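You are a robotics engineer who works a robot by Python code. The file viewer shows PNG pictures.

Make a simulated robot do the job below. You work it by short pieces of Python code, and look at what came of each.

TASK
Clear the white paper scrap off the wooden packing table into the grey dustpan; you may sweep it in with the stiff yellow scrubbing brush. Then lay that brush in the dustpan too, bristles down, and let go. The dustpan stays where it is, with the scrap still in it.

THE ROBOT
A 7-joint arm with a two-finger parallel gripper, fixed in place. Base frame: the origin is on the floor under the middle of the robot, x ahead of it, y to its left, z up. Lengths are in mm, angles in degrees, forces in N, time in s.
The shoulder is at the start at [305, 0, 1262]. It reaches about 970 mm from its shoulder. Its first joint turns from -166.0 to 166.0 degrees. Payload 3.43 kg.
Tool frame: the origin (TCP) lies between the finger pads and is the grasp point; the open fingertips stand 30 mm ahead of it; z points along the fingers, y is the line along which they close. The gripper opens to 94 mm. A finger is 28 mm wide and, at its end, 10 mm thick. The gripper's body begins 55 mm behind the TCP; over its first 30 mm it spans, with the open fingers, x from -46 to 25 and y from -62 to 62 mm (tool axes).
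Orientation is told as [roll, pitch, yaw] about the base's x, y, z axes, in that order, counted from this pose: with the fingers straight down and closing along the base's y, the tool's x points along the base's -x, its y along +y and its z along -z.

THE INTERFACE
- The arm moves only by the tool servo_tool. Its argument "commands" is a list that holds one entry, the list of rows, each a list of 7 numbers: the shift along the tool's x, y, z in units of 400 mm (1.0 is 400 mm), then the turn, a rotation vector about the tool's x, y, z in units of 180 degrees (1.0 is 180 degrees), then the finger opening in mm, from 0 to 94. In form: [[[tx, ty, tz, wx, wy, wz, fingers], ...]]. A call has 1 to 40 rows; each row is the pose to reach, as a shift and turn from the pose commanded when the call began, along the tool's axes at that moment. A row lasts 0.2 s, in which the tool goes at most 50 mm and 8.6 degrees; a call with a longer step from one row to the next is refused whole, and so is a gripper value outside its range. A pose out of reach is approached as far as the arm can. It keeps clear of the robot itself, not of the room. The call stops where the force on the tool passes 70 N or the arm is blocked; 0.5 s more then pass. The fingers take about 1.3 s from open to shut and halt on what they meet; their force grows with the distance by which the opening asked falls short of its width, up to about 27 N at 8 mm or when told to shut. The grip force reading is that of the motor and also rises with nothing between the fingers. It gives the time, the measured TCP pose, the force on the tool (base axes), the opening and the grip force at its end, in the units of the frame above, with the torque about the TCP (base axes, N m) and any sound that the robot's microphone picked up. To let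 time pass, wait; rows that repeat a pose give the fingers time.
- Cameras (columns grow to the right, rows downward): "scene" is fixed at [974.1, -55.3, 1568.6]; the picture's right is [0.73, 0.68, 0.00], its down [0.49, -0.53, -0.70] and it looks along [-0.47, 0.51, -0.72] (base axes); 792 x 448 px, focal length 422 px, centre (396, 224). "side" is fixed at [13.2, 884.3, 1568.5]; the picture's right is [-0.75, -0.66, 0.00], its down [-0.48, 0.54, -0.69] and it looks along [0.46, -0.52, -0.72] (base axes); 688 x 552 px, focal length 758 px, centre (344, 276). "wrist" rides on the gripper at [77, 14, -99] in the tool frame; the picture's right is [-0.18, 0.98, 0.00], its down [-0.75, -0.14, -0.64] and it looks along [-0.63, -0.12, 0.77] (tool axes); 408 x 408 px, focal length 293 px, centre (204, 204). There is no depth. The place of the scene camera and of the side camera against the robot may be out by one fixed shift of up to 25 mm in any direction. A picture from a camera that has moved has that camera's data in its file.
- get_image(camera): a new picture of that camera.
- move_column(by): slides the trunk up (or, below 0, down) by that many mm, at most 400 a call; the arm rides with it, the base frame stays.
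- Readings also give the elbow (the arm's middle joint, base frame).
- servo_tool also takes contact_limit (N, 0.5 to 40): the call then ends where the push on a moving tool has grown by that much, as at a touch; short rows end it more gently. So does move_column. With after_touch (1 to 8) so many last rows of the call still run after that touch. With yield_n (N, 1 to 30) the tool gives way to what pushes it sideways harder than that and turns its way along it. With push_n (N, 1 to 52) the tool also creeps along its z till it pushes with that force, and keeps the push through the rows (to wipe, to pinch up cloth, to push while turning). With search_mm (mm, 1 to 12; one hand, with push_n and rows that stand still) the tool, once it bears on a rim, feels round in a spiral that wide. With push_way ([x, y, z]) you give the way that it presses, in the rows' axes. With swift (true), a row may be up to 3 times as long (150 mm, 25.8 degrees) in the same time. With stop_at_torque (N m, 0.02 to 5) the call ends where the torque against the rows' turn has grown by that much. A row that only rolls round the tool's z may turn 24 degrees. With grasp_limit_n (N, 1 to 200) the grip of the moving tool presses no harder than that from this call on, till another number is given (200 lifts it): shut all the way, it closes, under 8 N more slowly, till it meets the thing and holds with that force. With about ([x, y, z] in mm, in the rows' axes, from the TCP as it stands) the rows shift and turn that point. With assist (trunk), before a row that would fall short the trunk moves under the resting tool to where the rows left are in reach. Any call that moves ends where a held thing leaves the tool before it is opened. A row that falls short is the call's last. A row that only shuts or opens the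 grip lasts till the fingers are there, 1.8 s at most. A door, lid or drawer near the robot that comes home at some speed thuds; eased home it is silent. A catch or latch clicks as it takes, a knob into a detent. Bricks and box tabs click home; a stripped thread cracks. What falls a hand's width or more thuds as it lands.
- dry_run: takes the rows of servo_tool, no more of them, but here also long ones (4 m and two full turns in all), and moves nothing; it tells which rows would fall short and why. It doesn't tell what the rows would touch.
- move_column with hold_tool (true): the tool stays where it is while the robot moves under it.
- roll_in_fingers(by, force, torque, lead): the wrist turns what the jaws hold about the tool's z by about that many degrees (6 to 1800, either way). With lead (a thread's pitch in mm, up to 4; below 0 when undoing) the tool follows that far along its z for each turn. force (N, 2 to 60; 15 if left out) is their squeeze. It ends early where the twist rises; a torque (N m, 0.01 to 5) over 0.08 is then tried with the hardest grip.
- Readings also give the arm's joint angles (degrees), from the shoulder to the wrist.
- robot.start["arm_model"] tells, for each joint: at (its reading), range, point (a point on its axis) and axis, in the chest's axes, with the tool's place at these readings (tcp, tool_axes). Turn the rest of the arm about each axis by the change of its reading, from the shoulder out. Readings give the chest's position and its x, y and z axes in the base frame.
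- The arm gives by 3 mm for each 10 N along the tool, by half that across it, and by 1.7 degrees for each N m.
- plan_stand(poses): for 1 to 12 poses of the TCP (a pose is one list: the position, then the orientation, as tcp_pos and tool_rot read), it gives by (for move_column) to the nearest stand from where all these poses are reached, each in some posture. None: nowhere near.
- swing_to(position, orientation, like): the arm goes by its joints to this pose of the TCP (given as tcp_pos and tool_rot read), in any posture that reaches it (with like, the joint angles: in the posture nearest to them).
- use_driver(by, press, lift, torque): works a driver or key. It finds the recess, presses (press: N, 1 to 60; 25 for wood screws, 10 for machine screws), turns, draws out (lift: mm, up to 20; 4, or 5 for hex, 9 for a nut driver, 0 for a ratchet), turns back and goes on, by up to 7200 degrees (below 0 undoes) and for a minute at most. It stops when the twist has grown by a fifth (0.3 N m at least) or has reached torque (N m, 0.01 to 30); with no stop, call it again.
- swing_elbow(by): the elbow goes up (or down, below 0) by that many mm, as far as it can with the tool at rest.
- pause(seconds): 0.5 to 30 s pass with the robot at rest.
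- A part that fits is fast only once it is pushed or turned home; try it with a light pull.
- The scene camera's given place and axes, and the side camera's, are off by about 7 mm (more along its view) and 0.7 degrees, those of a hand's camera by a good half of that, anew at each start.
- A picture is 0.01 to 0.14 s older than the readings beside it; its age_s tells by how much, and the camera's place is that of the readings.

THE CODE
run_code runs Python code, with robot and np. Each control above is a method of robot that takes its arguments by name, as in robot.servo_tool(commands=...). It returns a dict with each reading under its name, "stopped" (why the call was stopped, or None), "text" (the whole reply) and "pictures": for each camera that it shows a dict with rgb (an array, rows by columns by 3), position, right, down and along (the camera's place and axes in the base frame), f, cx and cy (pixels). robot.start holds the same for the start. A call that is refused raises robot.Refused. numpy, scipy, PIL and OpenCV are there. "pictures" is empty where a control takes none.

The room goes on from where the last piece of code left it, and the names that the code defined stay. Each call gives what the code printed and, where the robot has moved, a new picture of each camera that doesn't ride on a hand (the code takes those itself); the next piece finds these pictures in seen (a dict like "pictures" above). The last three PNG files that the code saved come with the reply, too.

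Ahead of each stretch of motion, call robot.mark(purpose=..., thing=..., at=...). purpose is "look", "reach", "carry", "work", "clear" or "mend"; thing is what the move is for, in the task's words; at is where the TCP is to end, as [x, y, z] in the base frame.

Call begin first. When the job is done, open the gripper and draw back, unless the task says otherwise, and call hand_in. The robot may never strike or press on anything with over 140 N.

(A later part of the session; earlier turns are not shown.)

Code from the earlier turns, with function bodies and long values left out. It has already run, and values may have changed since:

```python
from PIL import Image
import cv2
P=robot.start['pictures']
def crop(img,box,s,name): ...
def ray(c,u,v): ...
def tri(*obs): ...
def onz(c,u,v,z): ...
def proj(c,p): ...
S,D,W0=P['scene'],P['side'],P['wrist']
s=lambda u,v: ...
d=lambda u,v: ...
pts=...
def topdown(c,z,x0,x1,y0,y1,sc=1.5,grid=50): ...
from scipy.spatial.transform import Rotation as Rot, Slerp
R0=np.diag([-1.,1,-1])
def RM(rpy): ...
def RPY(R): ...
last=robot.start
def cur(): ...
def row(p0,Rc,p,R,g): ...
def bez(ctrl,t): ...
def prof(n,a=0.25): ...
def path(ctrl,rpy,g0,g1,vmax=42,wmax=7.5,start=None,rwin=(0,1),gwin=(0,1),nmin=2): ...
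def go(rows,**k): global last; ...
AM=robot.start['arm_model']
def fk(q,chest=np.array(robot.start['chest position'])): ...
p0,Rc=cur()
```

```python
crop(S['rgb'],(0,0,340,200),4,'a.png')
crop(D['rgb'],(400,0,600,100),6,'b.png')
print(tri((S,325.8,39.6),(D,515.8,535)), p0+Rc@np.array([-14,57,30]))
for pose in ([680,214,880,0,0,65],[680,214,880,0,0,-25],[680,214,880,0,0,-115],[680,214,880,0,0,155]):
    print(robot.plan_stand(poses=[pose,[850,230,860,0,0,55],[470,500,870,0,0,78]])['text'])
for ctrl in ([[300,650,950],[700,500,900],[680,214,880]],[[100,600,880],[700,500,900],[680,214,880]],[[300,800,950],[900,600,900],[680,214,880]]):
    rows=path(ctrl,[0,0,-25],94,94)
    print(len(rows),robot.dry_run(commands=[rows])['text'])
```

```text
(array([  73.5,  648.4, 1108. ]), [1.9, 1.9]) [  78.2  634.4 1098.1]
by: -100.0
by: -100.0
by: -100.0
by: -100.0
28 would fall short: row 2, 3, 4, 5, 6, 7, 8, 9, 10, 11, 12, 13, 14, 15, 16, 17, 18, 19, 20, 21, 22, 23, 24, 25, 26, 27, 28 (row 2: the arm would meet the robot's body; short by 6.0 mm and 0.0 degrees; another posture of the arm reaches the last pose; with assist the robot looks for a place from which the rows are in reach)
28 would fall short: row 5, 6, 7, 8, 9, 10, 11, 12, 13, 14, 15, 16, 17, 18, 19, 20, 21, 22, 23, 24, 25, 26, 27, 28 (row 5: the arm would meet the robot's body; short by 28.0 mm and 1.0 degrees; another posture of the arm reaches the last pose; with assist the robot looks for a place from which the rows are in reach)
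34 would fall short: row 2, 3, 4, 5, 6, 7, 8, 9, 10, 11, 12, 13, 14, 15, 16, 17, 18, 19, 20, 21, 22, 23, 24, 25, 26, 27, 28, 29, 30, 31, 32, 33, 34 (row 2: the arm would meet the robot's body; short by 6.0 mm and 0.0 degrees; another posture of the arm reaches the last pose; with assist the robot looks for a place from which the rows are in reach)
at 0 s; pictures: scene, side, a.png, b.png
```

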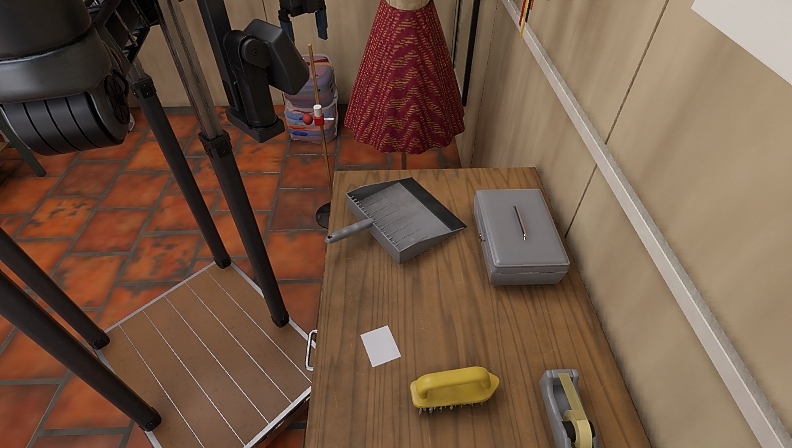

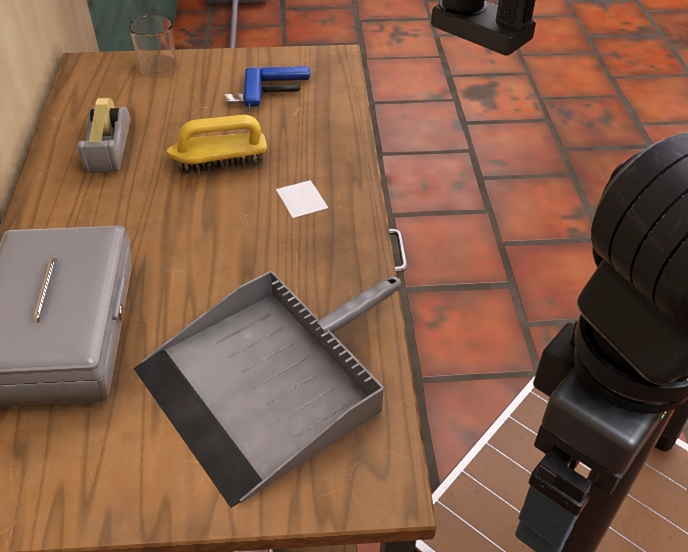

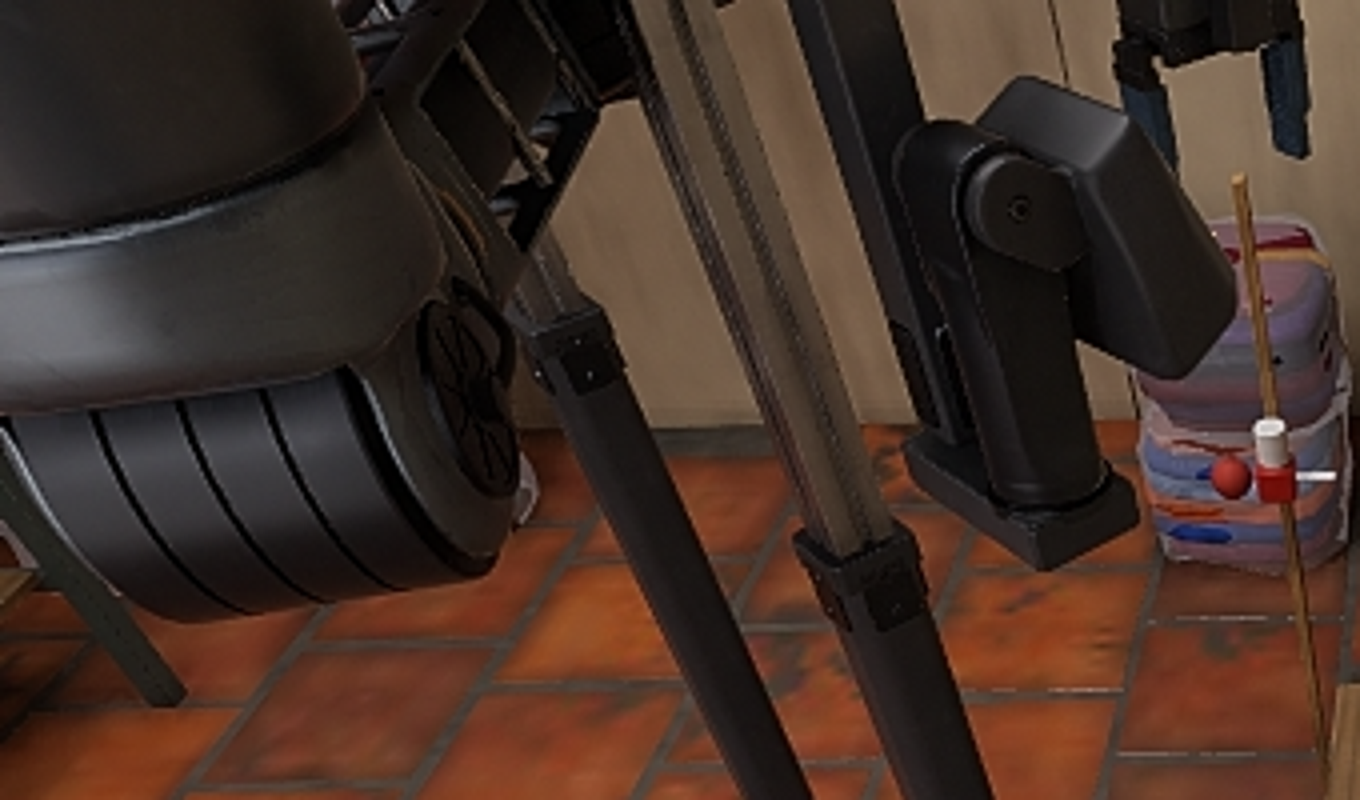

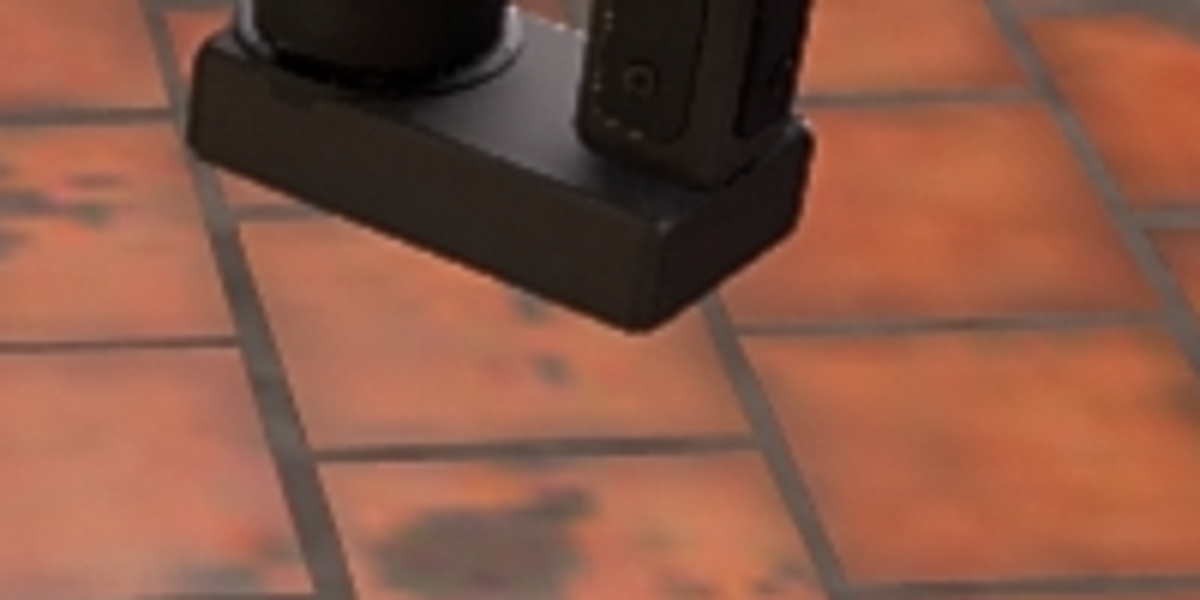

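```python
print('head',tri((S,1135/4,485/4),(D,400+203/6,45/6)),tri((S,1138/4,520/4),(D,400+192/6,150/6)))
zh=tri((S,1138/4,520/4),(D,400+192/6,150/6))[0][2]
print([onz(D,400+u/6,v/6,zh) for u,v in ((640,332),(800,220))],[onz(S,u/4,v/4,zh) for u,v in ((1045,570),(910,478))])
for z in (100,130,160):
    print(z,[onz(S,u,v,z) for u,v in ((281,322),(224,264),(149,421),(100,341))])
o,dd=ray(D,603,535);print([o+dd*(y-o[1])/dd[1] for y in (260,280)])
o,dd=ray(D,672,440);print([o+dd*(y-o[1])/dd[1] for y in (260,280)])
print('rod',onz(S,328,215,0))
for u,v in ((1235/4,290/4),(1175/4,378/4),(1025/4,78/4)):
    o,dd=ray(S,u,v);print([o+dd*(y-o[1])/dd[1] for y in (280,320,360)])
print(robot.dry_run(commands=[path([[0,560,1100]],[0,0,0],94,94)]))
```

```text
head (array([ 438.8,  259. , 1195.3]), [1.5, 1.5]) (array([ 437. ,  259.6, 1177.2]), [3.1, 3.1])
[array([ 344.7,  263.8, 1177.2]), array([ 344.6,  213.9, 1177.2])] [array([ 435.2,  211.6, 1177.2]), array([ 336.2,  211.9, 1177.2])]
100 [array([ 37.8, 287. , 100. ]), array([-388.4,  292.7,  100. ]), array([  21.8, -239.9,  100. ]), array([-402.9, -232.8,  100. ])]
130 [array([ 56.9, 280. , 130. ]), array([-360.5,  285.6,  130. ]), array([  41.3, -236.1,  130. ]), array([-374.8, -229.2,  130. ])]
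160 [array([ 76.1, 273. , 160. ]), array([-332.7,  278.5,  160. ]), array([  60.7, -232.3,  160. ]), array([-346.7, -225.5,  160. ])]
[array([ 59.3, 260. , 507.7]), array([ 57.8, 280. , 541.7])]
[array([ 43. , 260. , 782.6]), array([ 42.1, 280. , 807.8])]
rod [-370.7  869.6    0. ]
[array([ 496. ,  280. , 1289.7]), array([ 439. ,  320. , 1256.4]), array([ 381.9,  360. , 1223.1])]
[array([ 447.1,  280. , 1237.5]), array([ 384.2,  320. , 1198. ]), array([ 321.3,  360. , 1158.5])]
[array([ 385.6,  280. , 1334.4]), array([ 315.4,  320. , 1306.4]), array([ 245.2,  360. , 1278.5])]
{'stopped': None, 'text': 'every row is in reach', 'every row is in reach': '', 'pictures': {}}
at 0 s; pictures: scene, side
```

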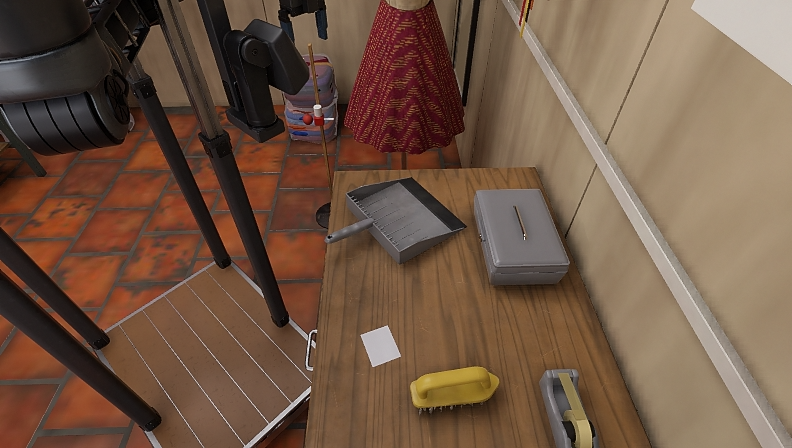

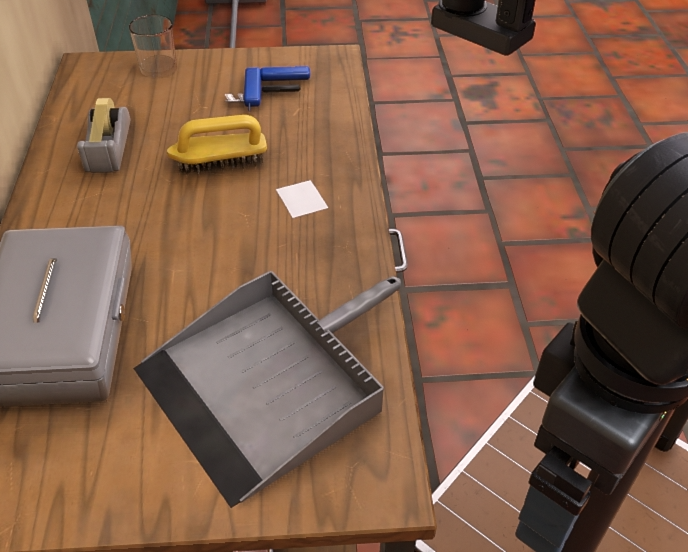

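```python
def dry(wps,start=None):
    p0,Rc=start if start is not None else cur()
    rows=[row(p0,Rc,w[:3],RM(w[3:6]),94) for w in wps]
    return robot.dry_run(commands=[rows])['text']
import time
for z in (900,820,740):
  for yaw in (0,):
    t=time.time()
    wps=[[-80,480,1040,0,0,0],[-120,330,(z+1040)/2-30,0,0,0],[-80,170,z,0,0,0],[50,90,z,0,0,-10],[200,90,z,0,0,-20],[350,60,z,0,0,-25],[480,60,850,0,0,-25],[680,214,880,0,0,-25],[850,240,860,0,0,-25],[470,520,850,0,0,-25]]
    print(z,dry(wps),time.time()-t)
```

```text
900 would fall short: row 2, 3, 4, 5, 6, 7, 8, 9, 10 (row 2: joint 1, 6 at its end (1 is at the shoulder); short by 171.0 mm and 0.0 degrees; another posture of the arm reaches the last pose; with assist the robot looks for a place from which the rows are in reach) 0.7790689468383789
820 would fall short: row 2, 3, 4, 5, 6, 7, 8, 9, 10 (row 2: joint 1, 6 at its end (1 is at the shoulder); short by 192.0 mm and 0.0 degrees; another posture of the arm reaches the last pose; with assist the robot looks for a place from which the rows are in reach) 0.48537778854370117
740 would fall short: row 2, 3, 4, 5, 6, 7, 8, 9, 10 (row 2: joint 1, 6 at its end (1 is at the shoulder); short by 216.0 mm and 0.0 degrees; another posture of the arm reaches the last pose; with assist the robot looks for a place from which the rows are in reach) 0.4632105827331543
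at 0 s; pictures: scene, side
```

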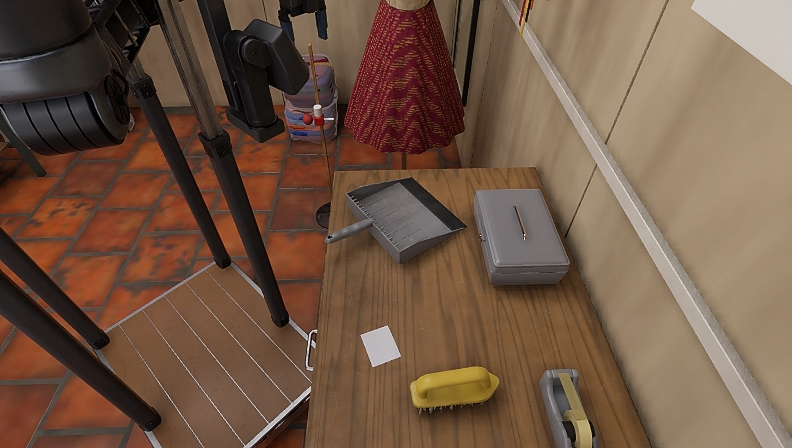

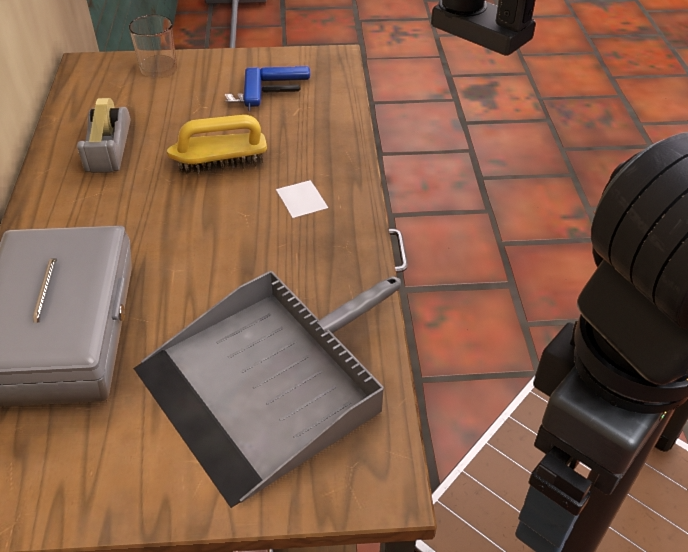

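```python
from scipy.optimize import least_squares, minimize
CH=np.array(robot.start['chest position']);Q0=np.array(AM['at']);RNG=np.array(AM['range'])
PT=np.array(AM['point']);AX=np.array(AM['axis']);AX=AX/np.linalg.norm(AX,axis=1)[:,None]
TA=np.array(AM['tool_axes']).T;TC=np.array(AM['tcp'])
EL=np.array(robot.start['elbow'])-CH
# spheres: (link index after which joint, point in chest frame, radius)
SP=[]
for t in (100,170,240,310): SP.append((2,PT[1]+AX[2]*t,62))
SP.append((2,EL,62))
for t in (300,240,180,120,60): SP.append((3,PT[5]-AX[4]*t,58))
SP.append((4,PT[5],70))
SP.append((5,PT[6],55))
for p_,r_ in (([0,35,-80],45),([0,-35,-80],45),([77,14,-105],35),([0,55,-30],22),([0,-55,-30],22),([0,52,15],18),([0,-52,15],18)): SP.append((6,TC+TA@np.array(p_),r_))
RAD=np.array([s_[2] for s_ in SP])
def FK(Q,ch=CH):
    Q=np.atleast_2d(Q);n=len(Q);R=np.tile(np.eye(3),(n,1,1));t=np.zeros((n,3));Ts=[]
    for i in range(7):
        a=np.radians(Q[:,i]-Q0[i]);K=np.array([[0,-AX[i,2],AX[i,1]],[AX[i,2],0,-AX[i,0]],[-AX[i,1],AX[i,0],0]])
        Ri=np.eye(3)+np.sin(a)[:,None,None]*K+(1-np.cos(a))[:,None,None]*(K@K)
        ti=PT[i]-Ri@PT[i];t=t+np.einsum('nij,nj->ni',R,ti);R=R@Ri;Ts.append((R,t))
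    sp=np.stack([Ts[k][0]@p_+Ts[k][1]+ch for k,p_,r_ in SP],1)
    return R@TC+t+ch,R@TA,sp
def boxd(p,lo,hi):
    q=np.maximum(np.array(lo)-p,p-np.array(hi));return np.linalg.norm(np.maximum(q,0),axis=-1)+np.minimum(q.max(-1),0)
NT=np.array([0.716,0.698]);ET=np.array([-0.698,0.716])
def clear(sp,dz=0):
    legs=np.min([np.linalg.norm(sp[...,:2]-np.array(l),axis=-1) for l in ((58,258),(58,-258),(-357,258),(-357,-258))],0)-30-RAD
    head=boxd(sp,[340,190,1165+dz],[505,295,1600+dz])-RAD
    pt=np.stack([sp[...,:2]@NT,sp[...,:2]@ET,sp[...,2]],-1)
    tab=boxd(pt,[470,-1000,0],[1100,250,790])-RAD
    pan=boxd(sp,[320,290,780],[600,520,855])-RAD
    sh=np.linalg.norm(sp[...,8:,:]-(CH+[0,0,dz]),axis=-1)-100-RAD[8:]
    top=1440+dz-sp[...,2]-RAD
    return np.stack([legs.min(-1),head.min(-1),tab.min(-1),pan.min(-1),sh.min(-1),top.min(-1)],-1)
def ik(p,rpy,q0,w=0.02,ch=CH,m=2):
    Rg=RM(rpy)
    def f(q):
        t,R,_=FK(q,ch);return np.r_[t[0]-p,Rot.from_matrix(R[0]@Rg.T).as_rotvec(degrees=True)*4,(q-q0)*w]
    r=least_squares(f,np.clip(q0,RNG[:,0]+m+.1,RNG[:,1]-m-.1),bounds=(RNG[:,0]+m,RNG[:,1]-m));return r.x,np.linalg.norm(r.fun[:6])
print(clear(FK(Q0)[2]))
rs=np.random.RandomState(0);sol=[]
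for i in range(60):
    q,e=ik([678,218,880],[0,0,65],rs.uniform(RNG[:,0],RNG[:,1]))
    if e<1: sol.append(q)
for q in sorted(sol,key=lambda q:q[0]):
    sp=FK(q)[2];print(q,sp[0,4],clear(sp)[0,:2])
```

```text
[[ -0.7 122.8 321.5 346.7 388.9  35.5]]
[-156.3  -82.    68.1  117.  -107.5   74.7 -147.8] [ 685.8 -129.6 1192. ] [311.2 120.6]
[-156.3  -82.    68.1  117.  -107.5   74.7 -147.8] [ 685.8 -129.6 1192. ] [311.2 120.6]
[-155.2  -79.2   70.2  116.9   71.   -77.8   31.1] [ 680.2 -134.7 1173.6] [309.2 120.6]
[-152.6  -70.9   75.9  116.9   66.7  -86.7   27.6] [ 660.3 -143.5 1120.7] [303.5 120.7]
[-150.1  -43.1   95.5  116.9   47.6 -113.    10.7] [ 566.7 -107.6  967.2] [288.7 120.7]
[-149.9  -44.8   94.1  116.9   49.  -111.6   12. ] [ 573.1 -112.4  974.9] [289.3 120.6]
[-90.5  45.1  86.1 116.9 130.6 111.3  98.1] [338.7 290.9 976.3] [156.5  18.6]
[ -90.4   57.4   95.1  116.9  -58.6 -100.2  -90.2] [ 339.   341.6 1039.5] [154.1 -13.5]
[ -90.3   43.    84.4  116.9  -47.6 -113.   -80.2] [339.9 280.9 966.6] [158.9  23.5]
[ -90.3   43.    84.4  116.9  -47.6 -113.   -80.2] [339.9 280.9 966.6] [158.9  23.5]
[ -90.3   43.    84.4  116.9  -47.6 -113.   -80.2] [339.9 280.9 966.6] [158.9  23.5]
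[ -90.3   43.    84.4  116.9  -47.6 -113.   -80.2] [339.9 280.9 966.6] [158.9  23.5]
[-89.6  62.7  98.6 116.9 118.   95.1  86.9] [ 343.2  359.3 1070.1] [158.2 -26.4]
[-84.8  80.4 110.7 116.9 108.3  76.4  78.9] [ 375.1  394.8 1181.3] [178.1 -49.8]
[-82.7  85.3 114.4 116.9 105.8  70.7  77.1] [ 388.9  397.4 1213.6] [186.7 -58. ]
[-80.8  89.3 117.5 116.9 103.9  66.   75.7] [ 401.8  396.8 1240. ] [194.9 -66.2]
[-65.5 108.8 138.4 116.9  92.9  39.   70.7] [ 489.7  349.1 1367.2] [241.2 -89.1]
[ -60.2  112.8  145.   116.9  -90.4  -31.9 -109.5] [ 514.9  325.8 1391.7] [ 250.8 -108.2]
[-60.2 112.8 145.  116.9  89.6  31.9  70.5] [ 514.9  325.7 1391.7] [ 250.8 -108.2]
[-60.2 112.8 145.  116.9  89.5  31.9  70.5] [ 515.   325.7 1391.8] [ 250.8 -108.2]
[-60.2 112.8 145.  116.9  89.5  31.9  70.5] [ 515.   325.7 1391.7] [ 250.8 -108.2]
[  -0.3  112.8 -145.   116.9  -89.6   32.  -140. ] [ 691.3   23.3 1391.9] [333.9 120.6]
[  -0.3  112.8 -145.   116.9  -89.6   32.  -140. ] [ 691.3   23.3 1391.9] [333.9 120.6]
[  10.4  103.7 -131.6  116.9  -96.3   47.1 -141.2] [ 704.1  -45.2 1334.7] [327.5 120.6]
[  21.6   86.7 -115.4  116.9   74.8  -69.2   33.8] [ 693.8 -118.1 1222.9] [314.5 120.6]
[  23.3   82.9 -112.6  116.9 -107.    73.6 -147.5] [ 687.5 -127.5 1198.2] [311.7 120.6]
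[  28.7   65.2 -100.3  116.9   63.4  -92.6   24.9] [ 643.8 -144.1 1085.5] [299.7 120.7]
[  29.9   43.1  -84.5  116.9   47.6 -113.    10.7] [ 566.6 -107.6  967.2] [288.6 120.7]
[  29.9   43.1  -84.5  116.9   47.6 -113.    10.7] [ 566.6 -107.6  967.2] [288.6 120.7]
[  89.3  -51.2  -89.2  116.9  -54.2 -105.9  -86.3] [ 337.2  317.9 1006.4] [153.    3.2]
[ 89.7 -43.  -95.6 116.9 132.4 113.   99.8] [339.9 281.  966.7] [158.8  23.4]
[  89.7  -43.   -95.6  116.9  -47.6 -113.   -80.2] [339.9 280.9 966.6] [158.8  23.4]
[ 89.7 -58.2 -84.4 116.9 -59.1 -99.5 -90.7] [ 339.5  344.5 1043.9] [154.6 -15.6]
[ 95.9 -82.  -68.1 116.9 107.5  74.6  78.2] [ 379.4  396.1 1191.7] [180.7 -52. ]
[  95.9  -82.   -68.1  116.9  -72.5  -74.6 -101.7] [ 379.3  396.1 1191.6] [180.7 -52. ]
[  95.9  -82.   -68.1  116.9  -72.5  -74.6 -101.7] [ 379.4  396.1 1191.6] [180.7 -52. ]
[  95.9  -82.   -68.1  116.9  -72.5  -74.6 -101.7] [ 379.4  396.1 1191.6] [180.7 -52. ]
[  95.9  -82.   -68.1  116.9  -72.5  -74.6 -101.7] [ 379.4  396.1 1191.6] [180.7 -52. ]
[  95.9  -82.   -68.1  116.9  -72.5  -74.6 -101.7] [ 379.4  396.1 1191.6] [180.7 -52. ]
at 0 s; pictures: none, as the robot has not moved
```

```python
def segs(W,n=22):
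    t=np.linspace(0,1,n)[:,None];return [a+(b-a)*t for a,b in zip(W[:-1],W[1:])]
def evalW(W,n=22):
    Qs=np.concatenate(segs(W,n));T,R,sp=FK(Qs);c=clear(sp);T=T.reshape(-1,n,3);out=[]
    for t in T:
        a,b=t[0],t[-1];u=(b-a)/np.linalg.norm(b-a);s_=np.clip((t-a)@u,0,np.linalg.norm(b-a))
        out.append((np.linalg.norm(t-a-s_[:,None]*u,axis=1).max(),min(a[2],b[2])-t[:,2].min(),np.linalg.norm(np.diff(t,axis=0),axis=1).sum()))
    rot=np.degrees(np.arccos(np.clip((np.einsum('nij,nij->n',R[1:],R[:-1])-1)/2,-1,1))).sum()
    return c,np.array(out),T,R,rot,Qs
PG=np.array([670,212,930.])
def plan(qg,yaw,nv,seed,init=None):
    rs=np.random.RandomState(seed);Rg=RM([0,0,yaw])
    def cost(x):
        W=np.vstack([Q0,x.reshape(-1,7)]);c,o,T,R,rot,Qs=evalW(W)
        need=np.minimum(30,-1+np.abs(Qs-Q0).max(1)*1.2)
        pen=(np.maximum(0,need[:,None]-c+np.array([0,0,20,20,0,-10]))**2).sum()*0.05+(np.maximum(0,o[:,0]-175)**2).sum()*0.2+(np.maximum(0,o[:,1]-35)**2).sum()*0.2
        pen+=((T[-1,-1]-PG)**2).sum()*0.2+((R[-1]-Rg)**2).sum()*5000
        return np.linalg.norm(np.diff(W,axis=0),axis=1).sum()+o[:,2].sum()*0.15+rot*0.2+pen
    if init is None:
        v1=np.array([-162,70,140,70,-60,-30,30.])+rs.randn(7)*15
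        v2=np.array([-110,10,60,120,-60,0,0.])+rs.randn(7)*25
        init=np.r_[v1,v2,qg] if nv==2 else np.r_[(v1*0.7+v2*0.3),qg]
    b=[(lo+2,hi-2) for lo,hi in RNG]*(nv+1)
    r=minimize(cost,np.clip(init,[x[0] for x in b],[x[1] for x in b]),bounds=b,method='SLSQP',options=dict(maxiter=120))
    return r.fun,np.vstack([Q0,r.x.reshape(-1,7)])
res=[];t0=time.time()
for nv in (1,2):
  for qg,yaw in (([10,104,-132,117,-96,47,-141],65),([10,104,-132,117,84,-47,39],65),([10,104,-132,117,-96,47,39],-115)):
    for seed in range(2):
        if time.time()-t0>70: break
        f,W=plan(np.array(qg,float),yaw,nv,seed);c,o,T,R,rot,_=evalW(W,40);res.append((f,W,yaw))
        print(nv,yaw,round(f),c[3:].min(0),o.ravel(),round(rot),round(time.time()-t0));print(W[1:],T[:,-1].ravel())
```

```text
1 65 7505 [-40.6  -1.   43.4  15.8 196.3  23.7] [ 184.    43.1 1141.2  164.5    0.   761.4] 430 1
[[  37.2  -28.8  -89.2  129.  -116.8  -14.3   83.6]
 [-136.4  -18.7   75.9  131.8  162.   113.  -170. ]] [ 607.1  375.8 1179.   639.1  227.7  888. ]
1 65 1310 [-44.2  12.2  59.2  35.2 240.4  50.8] [180.9   0.  865.   90.9   0.  241.5] 133 2
[[ -56.1   15.8   16.8  123.3  -15.  -101.   -25.1]
 [ -90.9   48.1   83.4  122.4  -55.1 -113.   -85.7]] [729.6 318.4 962.7 669.9 213.3 924.6]
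1 65 1306 [-43.9  12.6  64.1  36.4 243.7  49.7] [179.5   0.  863.7  66.3   0.  185.7] 108 3
[[ -58.    19.    18.7  121.4  -27.5 -113.   -23.2]
 [ -91.    47.9   83.3  122.4  -55.  -113.   -85.6]] [722.7 281.3 959.8 669.8 213.1 924.5]
1 65 1217 [-42.7  13.   56.6  39.1 243.4  43.4] [179.3   0.  825.   49.8   0.  358.3] 184 4
[[ -45.    13.8   -0.5  122.5   15.9  -68.3   34.4]
 [  29.1   51.4  -84.4  121.8   57.8 -113.    18.9]] [ 685.1  460.8 1039.5  670.5  212.6  929.7]
1 -115 1703 [-43.5  13.4  65.4  38.5 245.6  18.4] [185.3   3.7 901.5 181.    0.  984.1] 400 5
[[-54.2  20.1   4.5 118.  -95.7 -70.3  23.8]
 [-91.3  47.3  82.7 122.  124.8 113.  -84.7]] [ 756.5  241.6 1195.3  669.8  215.6  923.6]
1 -115 1265 [-44.   12.3  64.9  35.2 243.7  52.5] [178.3   0.  875.4  45.5   0.  153.3] 134 6
[[ -61.3   19.4   24.6  121.9  -33.6 -113.    85.8]
 [ -90.9   48.    83.3  122.4  -55.1 -113.    94.1]] [730.4 251.8 962.4 669.9 212.8 924.7]
2 65 1660 [-57.7  26.   73.8  14.6 134.2  16.7] [ 61.4   0.  264.1 177.7  25.6 738.9  90.7   5.3 368.4] 492 9
[[-162.    61.3   38.7   97.6 -124.5  -80.5   17.8]
 [  24.   -45.9  -52.9  145.  -146.5   41.9 -133.6]
 [  29.4   51.2  -83.9  121.9 -122.1  113.  -161.5]] [  94.7  480.3 1322.2  561.8  335.8 1056.1  671.3  211.8  931.4]
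2 65 1693 [-55.8  22.7  83.3  21.3 134.3  17.4] [ 36.8   0.  187.3 178.2   9.  653.7 175.3   4.8 503.2] 510 11
[[-158.9   62.4   40.1   96.9 -112.8 -113.    57.3]
 [  10.7  -59.6  -48.4  145.  -162.     3.6 -106.8]
 [  29.3   51.3  -84.1  121.8 -121.9  113.  -161.3]] [  94.   439.5 1217.3  517.5  270.7 1047.2  671.1  212.   930.8]
2 65 1517 [-55.8  26.3  60.8  37.2 189.5  19.4] [ 75.4   0.  314.9 180.8   2.5 775.1  82.4  36.8 344.1] 308 14
[[-161.6   52.6   26.3   99.1 -129.2  -89.9   60.5]
 [  59.9    9.9 -120.2  135.7  -70.3  -45.2   46.2]
 [  29.6   51.1  -84.4  122.1   57.2 -113.    18.6]] [  55.4  410.8 1318.7  659.   309.  1138.8  671.1  211.   929.7]
2 65 1191 [-45.3  13.6  56.4  40.2 244.1  36.1] [  0.9   0.   42.5 178.5   0.  818.1  43.5   0.  345.6] 192 17
[[-153.7   89.5   79.7   82.6  -98.5 -103.9   67.3]
 [ -41.2   13.7   -4.8  122.3   18.3  -69.1   31.9]
 [  29.1   51.4  -84.4  121.8   57.8 -113.    18.9]] [  66.1  534.9 1125.1  677.7  463.7 1034.7  670.4  212.7  929.7]
2 -115 1579 [-57.7  26.6  73.5  14.4 134.2  17.2] [ 65.5   0.  272.6 177.   31.3 763.4  85.2   5.  363.7] 398 19
[[-162.    61.3   38.3   97.2 -120.5  -73.    56.3]
 [  23.8  -45.9  -51.9  145.  -141.4   45.7   19.6]
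 [  29.4   51.2  -84.   121.9 -122.1  113.    18.5]] [  77.8  504.6 1337.   550.6  343.5 1056.5  671.   211.8  931.1]
2 -115 1599 [-57.   27.   82.5  20.4 134.3  17.5] [ 62.3   0.  261.6 176.   27.5 726.5 106.5   5.3 423.8] 415 22
[[-161.    63.2   41.9   98.  -122.3  -74.7   56.3]
 [  13.1  -57.6  -47.6  145.  -150.2   29.4   20. ]
 [  29.5   51.2  -84.1  122.1 -122.1  113.    18.5]] [ 113.9  507.1 1326.5  497.6  332.3 1017.   670.6  211.3  931.3]
at 0 s; pictures: none, as the robot has not moved
```

```python
OFF=np.array([0,0,20,20,0,-10])
def segok(A,B,n=30,m=10):
    A=np.atleast_2d(A);B=np.atleast_2d(B);t=np.linspace(0,1,n)[None,:,None]
    Q=A[:,None]+(B-A)[:,None]*t;Qf=Q.reshape(-1,7);T,R,sp=FK(Qf)
    need=np.minimum(m,-2+np.abs(Qf-Q0).max(1)*0.4)
    return ((clear(sp)-OFF).min(1)>=need).reshape(-1,n).all(1)
rs=np.random.RandomState(1)
V=rs.uniform([-162,0,0,4,-162,-113,-20],[-135,122,145,145,0,60,140],(4000,7))
ok=segok(np.tile(Q0,(len(V),1)),V);V1=V[ok];print(len(V1),V1.min(0),V1.max(0))
G=[(np.array([10,104,-132,121,-96,47,-141.]),65),(np.array([10,104,-132,121,84,-47,39.]),65),(np.array([25,78,-109,121,71,-78,31.]),65),(np.array([10,104,-132,121,-96,47,39.]),-115),(np.array([-91,48,83,122,-55,-113,-85.]),65)]
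direct=[]
for g,y in G:
    k=segok(V1,np.tile(g,(len(V1),1)),40);print(g,k.sum());direct.append(V1[k])
```

```text
122 [-161.9   30.8    8.9    5.1 -161.8 -112.2  -18.5] [-152.6  106.   142.8  103.2   -0.7   48.7  139.9]
[  10.  104. -132.  121.  -96.   47. -141.] 0
[  10.  104. -132.  121.   84.  -47.   39.] 0
[  25.   78. -109.  121.   71.  -78.   31.] 0
[  10.  104. -132.  121.  -96.   47.   39.] 0
[ -91.   48.   83.  122.  -55. -113.  -85.] 0
at 0 s; pictures: none, as the robot has not moved
```

```python
t0=time.time()
V2=rs.uniform([-162,-50,-60,4,-140,-100,-60],[-40,50,145,145,60,100,100],(500,7))
seeds=[]
for g,y in G[:4]:
    k=V2[segok(V2,np.tile(g,(len(V2),1)),30)]
    cand=[(np.linalg.norm(a-Q0)+np.linalg.norm(b-a)+np.linalg.norm(g-b),i,j) for i,a in enumerate(V1) for j,b in enumerate(k)]
    cand.sort();cand=cand[:2500]
    ok=segok(V1[[c[1] for c in cand]],k[[c[2] for c in cand]],30)
    good=[c for c,o in zip(cand,ok) if o];print(len(k),len(good),time.time()-t0)
    for c in good[:2]: seeds.append((np.r_[V1[c[1]],k[c[2]],g],y))
def plan2(init,yaw,m=25,n=24,it=100):
    Rg=RM([0,0,yaw]);cache={}
    def ev(x):
        key=x.tobytes()
        if key not in cache:
            W=np.vstack([Q0,x.reshape(-1,7)*20]);cache[key]=(W,)+evalW(W,n)
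        return cache[key]
    def cost(x):
        W,c,o,T,R,rot,Qs=ev(x);return (np.linalg.norm(np.diff(W,axis=0),axis=1).sum()+o[:,2].sum()*0.2+rot*0.3)/50
    def ineq(x):
        W,c,o,T,R,rot,Qs=ev(x);need=np.minimum(m,-2+np.abs(Qs-Q0).max(1)*0.8)
        return np.r_[((c-OFF)-need[:,None])[1:].ravel(),170-o[:,0],35-o[:,1],95-abs(W[-1,5])]/50
    def eq(x):
        W,c,o,T,R,rot,Qs=ev(x);return np.r_[(T[-1,-1]-PG)/50,Rot.from_matrix(R[-1]@Rg.T).as_rotvec()*3]
    b=[((lo+3)/20,(hi-3)/20) for lo,hi in RNG]*(len(init)//7)
    r=minimize(cost,np.clip(init/20,[x[0] for x in b],[x[1] for x in b]),bounds=b,method='SLSQP',constraints=[dict(type='ineq',fun=ineq),dict(type='eq',fun=eq)],options=dict(maxiter=it))
    return r.fun*50,ev(r.x)[0],ineq(r.x).min()*50
res=[]
for init,yaw in seeds:
    f,W,v=plan2(init,yaw);c,o,T,R,rot,_=evalW(W,60);res.append((f,W,yaw))
    print(yaw,round(f),round(v,1),c[30:].min(0),o.ravel(),round(rot),round(time.time()-t0));print(W[1:],T[:,-1].ravel())
```

```text
0 0 0.14609360694885254
0 0 0.2803177833557129
0 0 0.4157397747039795
0 0 0.5492203235626221
at 0 s; pictures: none, as the robot has not moved
```

```python
for g,y in G: print(FK(g)[0],clear(FK(g)[2]))
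cl=clear(FK(V2)[2]);print((cl-OFF>10).mean(0))
g=G[0][0];Q=V2[0]+(g-V2[0])*np.linspace(0,1,12)[:,None];print(np.c_[FK(Q)[0],clear(FK(Q)[2])])
```

```text
[[642.4 213.  880.8]] [[327.9  97.3  55.8  41.  249.9  41.1]]
[[642.3 213.  880.9]] [[327.9  97.3  55.8  41.  249.9  41.1]]
[[647.1 228.5 888.2]] [[308.6  94.6  63.1  28.6 249.9 137.6]]
[[642.4 213.  880.8]] [[327.9  97.3  55.8  41.  249.9  41.1]]
[[670.4 217.  924.6]] [[153.2  12.5  99.3  59.  245.5 183.6]]
[0.8 1.  0.6 0.8 1.  1. ]
[[ 286.4  138.3  735.    -4.3  192.4  112.7  138.3  379.2  184.2]
 [ 313.6  285.4  801.    78.4  174.1  -19.5  -22.1  373.8  199.9]
 [ 330.1  390.9  888.3  163.2  154.8  -56.8  -75.3  362.6  210.7]
 [ 330.1  457.2  971.6  201.7  137.   -50.1  -99.9  351.2  216.2]
 [ 317.   492.8 1030.8  257.5  123.2   14.4  -40.3  339.6  215.9]
 [ 301.8  506.8 1054.9  273.6  115.6   33.4    5.9  327.6  210. ]
 [ 298.6  505.4 1043.1  249.3  109.6   78.2   54.1  315.3  198.6]
 [ 319.5  489.9 1004.1  249.8   87.2  138.9  103.7  302.7  182.6]
 [ 370.6  457.2  952.4  287.1   66.3  117.6   52.6  289.9  162.7]
 [ 449.5  402.1  905.1  333.2   59.1   61.5   -3.5  276.7  140.2]
 [ 545.6  320.7  877.6  335.7   68.7   39.5  -17.   263.4  115.5]
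 [ 642.4  213.   880.8  327.9   97.3   55.8   41.   249.9   41.1]]
at 0 s; pictures: none, as the robot has not moved
```

```python
PU=np.array([0.978,-0.206]);PV=np.array([0.206,0.978]);PB=np.array([447,420.])
def clear(sp,dz=0):
    legs=np.min([np.linalg.norm(sp[...,:2]-np.array(l),axis=-1) for l in ((58,258),(58,-258),(-357,258),(-357,-258))],0)-30-RAD
    head=boxd(sp,[340,190,1165+dz],[505,295,1600+dz])-RAD
    pt=np.stack([sp[...,:2]@NT,sp[...,:2]@ET,sp[...,2]],-1)
    tab=np.minimum(boxd(pt,[470,-1100,0],[1100,250,790]),boxd(pt,[700,-1100,0],[1100,90,870]))-RAD
    pp=np.stack([(sp[...,:2]-PB)@PU,(sp[...,:2]-PB)@PV,sp[...,2]],-1)
    pan=np.minimum(boxd(pp,[-120,0,780],[120,215,840]),boxd(pp,[-15,-125,780],[15,0,855]))-RAD
    sh=np.linalg.norm(sp[...,8:,:]-(CH+[0,0,dz]),axis=-1)-100-RAD[8:]
    top=1440+dz-sp[...,2]-RAD
    return np.stack([legs.min(-1),head.min(-1),tab.min(-1),pan.min(-1),sh.min(-1),top.min(-1)],-1)
G=[(ik(PG,[0,0,y],g)[0],y) for g,y in G]
t0=time.time();seeds=[]
V2=rs.uniform([-162,-50,-60,4,-140,-100,-60],[-40,50,145,145,60,100,100],(1500,7))
for g,y in G[:4]:
    k=V2[segok(V2,np.tile(g,(len(V2),1)),30)]
    cand=[(np.linalg.norm(a-Q0)+np.linalg.norm(b-a)+np.linalg.norm(g-b),i,j) for i,a in enumerate(V1) for j,b in enumerate(k)]
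    cand.sort();cand=cand[:12000:3]
    ok=segok(V1[[c[1] for c in cand]],k[[c[2] for c in cand]],30)
    good=[c for c,o in zip(cand,ok) if o];print(len(k),len(good),time.time()-t0)
    for c in good[:2]: seeds.append((np.r_[V1[c[1]],k[c[2]],g],y))
res=[]
for init,yaw in seeds:
    f,W,v=plan2(init,yaw);c,o,T,R,rot,_=evalW(W,60);res.append((f,W,yaw))
    print(yaw,round(f),round(v,1),c[30:].min(0),o.ravel(),round(rot),round(time.time()-t0));print(W[1:],T[:,-1].ravel())
```

```text
0 0 0.639167070388794
0 0 1.1953775882720947
42 0 2.4367032051086426
0 0 3.000797748565674
at 0 s; pictures: none, as the robot has not moved
```

```python
g=G[2][0];print(g)
t0=time.time();res=[]
inits=[np.r_[[-160,80,135,60,-70,-40,69],[-160,30,130,100,-70,-30,60],[-20,20,0,125,0,-80,45],g],
       np.r_[[-160,60,100,20,-70,-60,69],[-120,0,80,60,-30,-60,60],[0,20,-20,125,0,-80,45],g],
       np.r_[[-160,70,140,60,-70,-40,69],[-90,-20,100,110,-30,-60,60],g],
       np.r_[[-160,60,100,10,-70,-60,69],[-120,-10,100,60,-30,-60,60],g],
       np.r_[[-160,40,140,50,-70,-40,69],[-30,-10,60,120,0,-80,60],g]]
for init in inits:
    f,W,v=plan2(init.astype(float),65);c,o,T,R,rot,_=evalW(W,60);res.append((f,W,65))
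    print(round(f),round(v,1),c[30:].min(0),o.ravel(),round(rot),round(time.time()-t0));print(W[1:],T[:,-1].ravel())
```

```text
[  26.3   82.3 -105.1  121.8   75.4  -81.5   32.6]
4859 -771.4 [ -70.5 -119.6 -261.5  -77.4   -9.3 -123.4] [ 703.8  611.6 3037.4  531.1  387.6 2635.3  751.3  433.2 2628.7  834.9
  807.6 2270.3] 1916 1
[[ 161.   -81.  -144.     5.   161.   112.   169. ]
 [ 161.   -81.   144.   144.  -161.  -112.  -169. ]
 [-161.   -81.  -144.     5.  -161.  -112.  -169. ]
 [-161.   121.  -144.   122.3  161.   112.   169. ]] [ 923.6  257.2  992.8  408.1   39.2 1354.6  895.  -381.4 1283.  -277.7
  -95.3 1245. ]
1634 -160.6 [ -76.8   29.8 -119.9  125.    21.8  113.5] [  17.1    0.   296.3  196.9   46.7 1111.6  180.     0.   779.5  250.5
    0.   771.8] 704 2
[[-161.    59.1   74.4   19.4 -158.4 -112.   121.3]
 [-147.8   -6.6  144.    64.2  -54.8 -105.4  169. ]
 [  34.6   27.2  -67.7  144.  -143.2 -112.   160.4]
 [  29.6   70.1  -96.9  121.8   69.7  -95.    29. ]] [-111.7  431.8  944.4  625.  -183.7  626.9  489.5  -52.2 1231.5  672.7
  206.3  931.3]
1336 -199.3 [ -76.4   25.1 -162.6  -12.   141.6  120.6] [  69.6    0.   605.9  343.   125.6 1462.3  282.2   18.   833.3] 424 3
[[-159.3   66.3  143.1   27.  -155.2  -52.9   90.9]
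 [ -63.8  -31.8   71.1  144.    45.3  -96.7   35. ]
 [  29.6   70.2  -96.9  121.8   69.8  -95.    29. ]] [-185.9  356.4  649.9  630.1  -52.3  919.5  673.   205.7  931.4]
1418 -253.3 [ -81.1   54.6 -190.3   33.5  246.7   24.2] [  86.5    0.   648.5  160.6   80.3  907.3  423.9    2.5 1457.4] 564 3
[[-161.    62.7  144.     5.  -131.8 -112.   132. ]
 [-124.8   -3.7  144.    72.6   22.1 -107.1  148.5]
 [  27.2   79.1 -102.9  121.8   73.9  -85.1   31.6]] [-179.8  141.5  768.9  598.3  -50.1  571.3  670.3  211.6  930.2]
1168 -204.6 [ -81.    28.1 -162.    32.6  141.4  109.4] [ 128.     0.   861.9  272.8    0.7 1049.4  277.6   36.   897.5] 298 3
[[-161.    39.   137.3   49.8  -68.5  -63.2   90.8]
 [ -71.8  -26.7   75.3  144.    17.5 -109.3   51.3]
 [  29.4   70.   -96.9  121.8   69.6  -95.    28.8]] [ 128.1  156.2  442.   651.4 -108.3  923.5  671.9  208.   931. ]
at 0 s; pictures: none, as the robot has not moved
```

```python
def sok(a,b,m=15):
    n=int(max(3,np.abs(a-b).max()/2.5));return segok(a,b,n,m)[0]
def rrt(a,b,seed,N=4000):
    rs=np.random.RandomState(seed);TR=[([a],[-1]),([b],[-1])];wv=np.array([1,1,.7,.7,.3,.3,.1])
    lo=np.array([-162,-60,-120,4,-162,-113,20]);hi=np.array([60,110,145,145,100,60,80])
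    def ext(T,q,step=25):
        A=np.array(T[0]);i=np.argmin(np.linalg.norm((A-q)*wv,axis=1));dq=q-A[i];L=np.linalg.norm(dq*wv)
        qn=q if L<step else A[i]+dq*step/L
        if sok(A[i],qn): T[0].append(qn);T[1].append(i);return qn,L<step
        return None,False
    for it in range(N):
        A,B=TR[it%2],TR[1-it%2];qn,_=ext(A,rs.uniform(lo,hi))
        if qn is None: continue
        while True:
            q2,done=ext(B,qn)
            if q2 is None: break
            if done:
                out=[]
                for T in TR:
                    i=len(T[0])-1;l=[]
                    while i>=0: l.append(T[0][i]);i=T[1][i]
                    out.append(l)
                return np.array(out[0][::-1]+out[1][1:])
def resamp(W,n):
    L=np.r_[0,np.cumsum(np.linalg.norm(np.diff(W,axis=0),axis=1))];s_=np.linspace(0,L[-1],n)
    return np.stack([np.interp(s_,L,W[:,k]) for k in range(7)],1)
def short(W,seed,N=1200):
    rs=np.random.RandomState(seed);Q=resamp(W,300)
    for it in range(N):
        i,j=sorted(rs.randint(0,300,2))
        if j-i<3: continue
        Qn=Q[i:j+1].copy();lin=Q[i]+(Q[j]-Q[i])*np.linspace(0,1,j-i+1)[:,None];k=rs.rand(7)<rs.choice([.2,.5,1]);Qn[:,k]=lin[:,k]
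        need=np.minimum(15,-2+np.abs(Qn-Q0).max(1)*0.4)
        if ((clear(FK(Qn)[2])-OFF).min(1)>=need).all(): Q[i:j+1]=Qn
        if it%100==0: Q=resamp(Q,300)
    return Q
paths=[];t0=time.time()
for seed in range(6):
    if time.time()-t0>60: break
    W=rrt(Q0,g,seed)
    if W is None: print('none');continue
    Q=short(W,seed);T=FK(Q)[0];L=np.linalg.norm(np.diff(Q,axis=0),axis=1).sum();paths.append((L,Q));print(L,np.linalg.norm(np.diff(T,axis=0),axis=1).sum(),time.time()-t0)
paths.sort(key=lambda x:x[0])
for L,Q in paths[:2]:
    Q=resamp(Q,16);T,R,sp=FK(Q)
    for q,t,r,s_ in zip(Q,T,R,sp): print(q.round(),t.round(),RPY(r).round(),s_[4].round())
    print()
```

```text
538.9818809263297 3741.9491144515537 2.7873568534851074
576.493504107412 3953.9802556445416 6.825761079788208
580.7379606586337 3633.974764273209 11.038814067840576
552.5215310023852 3770.204199954911 13.380430459976196
539.1781410749127 3652.7153723867013 15.944450616836548
572.392849733555 4037.152406751726 19.79580521583557
[-150.   91.   80.   81.  -89. -100.   69.] [  64.  577. 1130.] [ 0. -0.  0.] [ -30.  233. 1273.]
[-152.   78.   56.   73.  -75.  -85.   67.] [ -24.  652. 1184.] [ 29. -20.  15.] [ -35.  216. 1197.]
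[-154.   62.   27.   68.  -65.  -75.   65.] [-183.  613. 1169.] [ 40. -48.  33.] [ -22.  183. 1101.]
[-152.   39.    5.   66.  -54.  -68.   63.] [-253.  510.  934.] [  8. -62.  83.] [ 56. 139. 969.]
[-141.   21.  -21.   67.  -44.  -64.   61.] [-197.  395.  715.] [-19. -52. 123.] [164. 103. 893.]
[-122.    1.  -42.   68.  -34.  -60.   59.] [-58. 215. 522.] [-15. -30. 126.] [267.  18. 856.]
[-94. -12. -40.  68. -25. -59.  56.] [ 97. 173. 446.] [ -8. -11.  90.] [287. -59. 858.]
[-64. -17. -23.  66. -15. -58.  54.] [266. 170. 410.] [-8. -1. 41.] [257. -68. 862.]
[-35. -20.  -5.  68.  -5. -57.  52.] [379.  77. 399.] [-9.  4. -9.] [217. -58. 868.]
[ -7. -14.  12.  72.   4. -56.  50.] [540. -48. 438.] [  2.  -1. -57.] [243. -15. 859.]
[ 14.   4.  28.  86.  13. -55.  47.] [ 739. -312.  652.] [ 35. -10. -98.] [357. -29. 858.]
[ 19.  22.   9.  95.  25. -57.  45.] [ 963. -237.  943.] [ 64. -16. -85.] [480. -66. 899.]
[ 21.  38. -20. 101.  37. -63.  42.] [1019.   25. 1144.] [ 72. -33. -54.] [566. -87. 960.]
[ 23.  53. -48. 108.  50. -69.  39.] [ 922.  250. 1185.] [ 50. -49.  -8.] [ 628. -106. 1035.]
[ 25.  68. -77. 115.  62. -75.  36.] [ 782.  325. 1071.] [ 13. -36.  44.] [ 665. -126. 1115.]
[  26.   82. -105.  122.   75.  -81.   33.] [670. 212. 930.] [-0. -0. 65.] [ 681. -146. 1198.]

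[-150.   91.   80.   81.  -89. -100.   69.] [  64.  577. 1130.] [ 0. -0.  0.] [ -30.  233. 1273.]
[-153.   75.   61.   75.  -73.  -82.   66.] [ -20.  650. 1126.] [ 26. -18.  16.] [ -34.  210. 1176.]
[-155.   55.   36.   71.  -61.  -75.   63.] [-142.  613. 1060.] [ 31. -42.  38.] [  -3.  168. 1053.]
[-153.   34.    9.   70.  -51.  -70.   61.] [-213.  498.  885.] [  6. -56.  82.] [ 79. 123. 945.]
[-144.   13.  -16.   69.  -41.  -66.   58.] [-141.  338.  645.] [-18. -42. 120.] [198.  67. 873.]
[-129.   -8.  -26.   69.  -31.  -62.   56.] [ 61. 174. 466.] [-17. -18. 115.] [308. -25. 854.]
[-102.  -17.   -5.   69.  -24.  -62.   54.] [311. 162. 424.] [-20.  -7.  68.] [320. -82. 862.]
[-74. -22.  16.  70. -18. -63.  51.] [473.   1. 424.] [-25.  -5.  18.] [ 282. -119.  872.]
[-47. -18.  37.  74. -12. -63.  49.] [ 554. -140.  466.] [-17. -12. -31.] [256. -84. 865.]
[-19.  -1.  44.  80.  -6. -63.  47.] [ 690. -206.  558.] [  7. -15. -71.] [333. -16. 855.]
[  7.  20.  38.  87.  -1. -64.  44.] [ 837. -358.  777.] [ 37. -18. -98.] [466. -40. 889.]
[ 11.  33.   9.  94.  14. -66.  42.] [1022. -173. 1030.] [ 59. -26. -77.] [549. -52. 939.]
[ 15.  45. -19. 101.  29. -70.  39.] [1030.   71. 1203.] [ 65. -44. -49.] [611. -68. 999.]
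[ 19.  58. -48. 108.  44. -74.  37.] [ 924.  271. 1213.] [ 37. -55.   2.] [ 651.  -89. 1065.]
[ 23.  70. -77. 115.  60. -78.  35.] [ 789.  330. 1081.] [  5. -36.  50.] [ 674. -115. 1131.]
[  26.   82. -105.  122.   75.  -81.   33.] [670. 212. 930.] [-0. -0. 65.] [ 681. -146. 1198.]
at 0 s; pictures: none, as the robot has not moved
```

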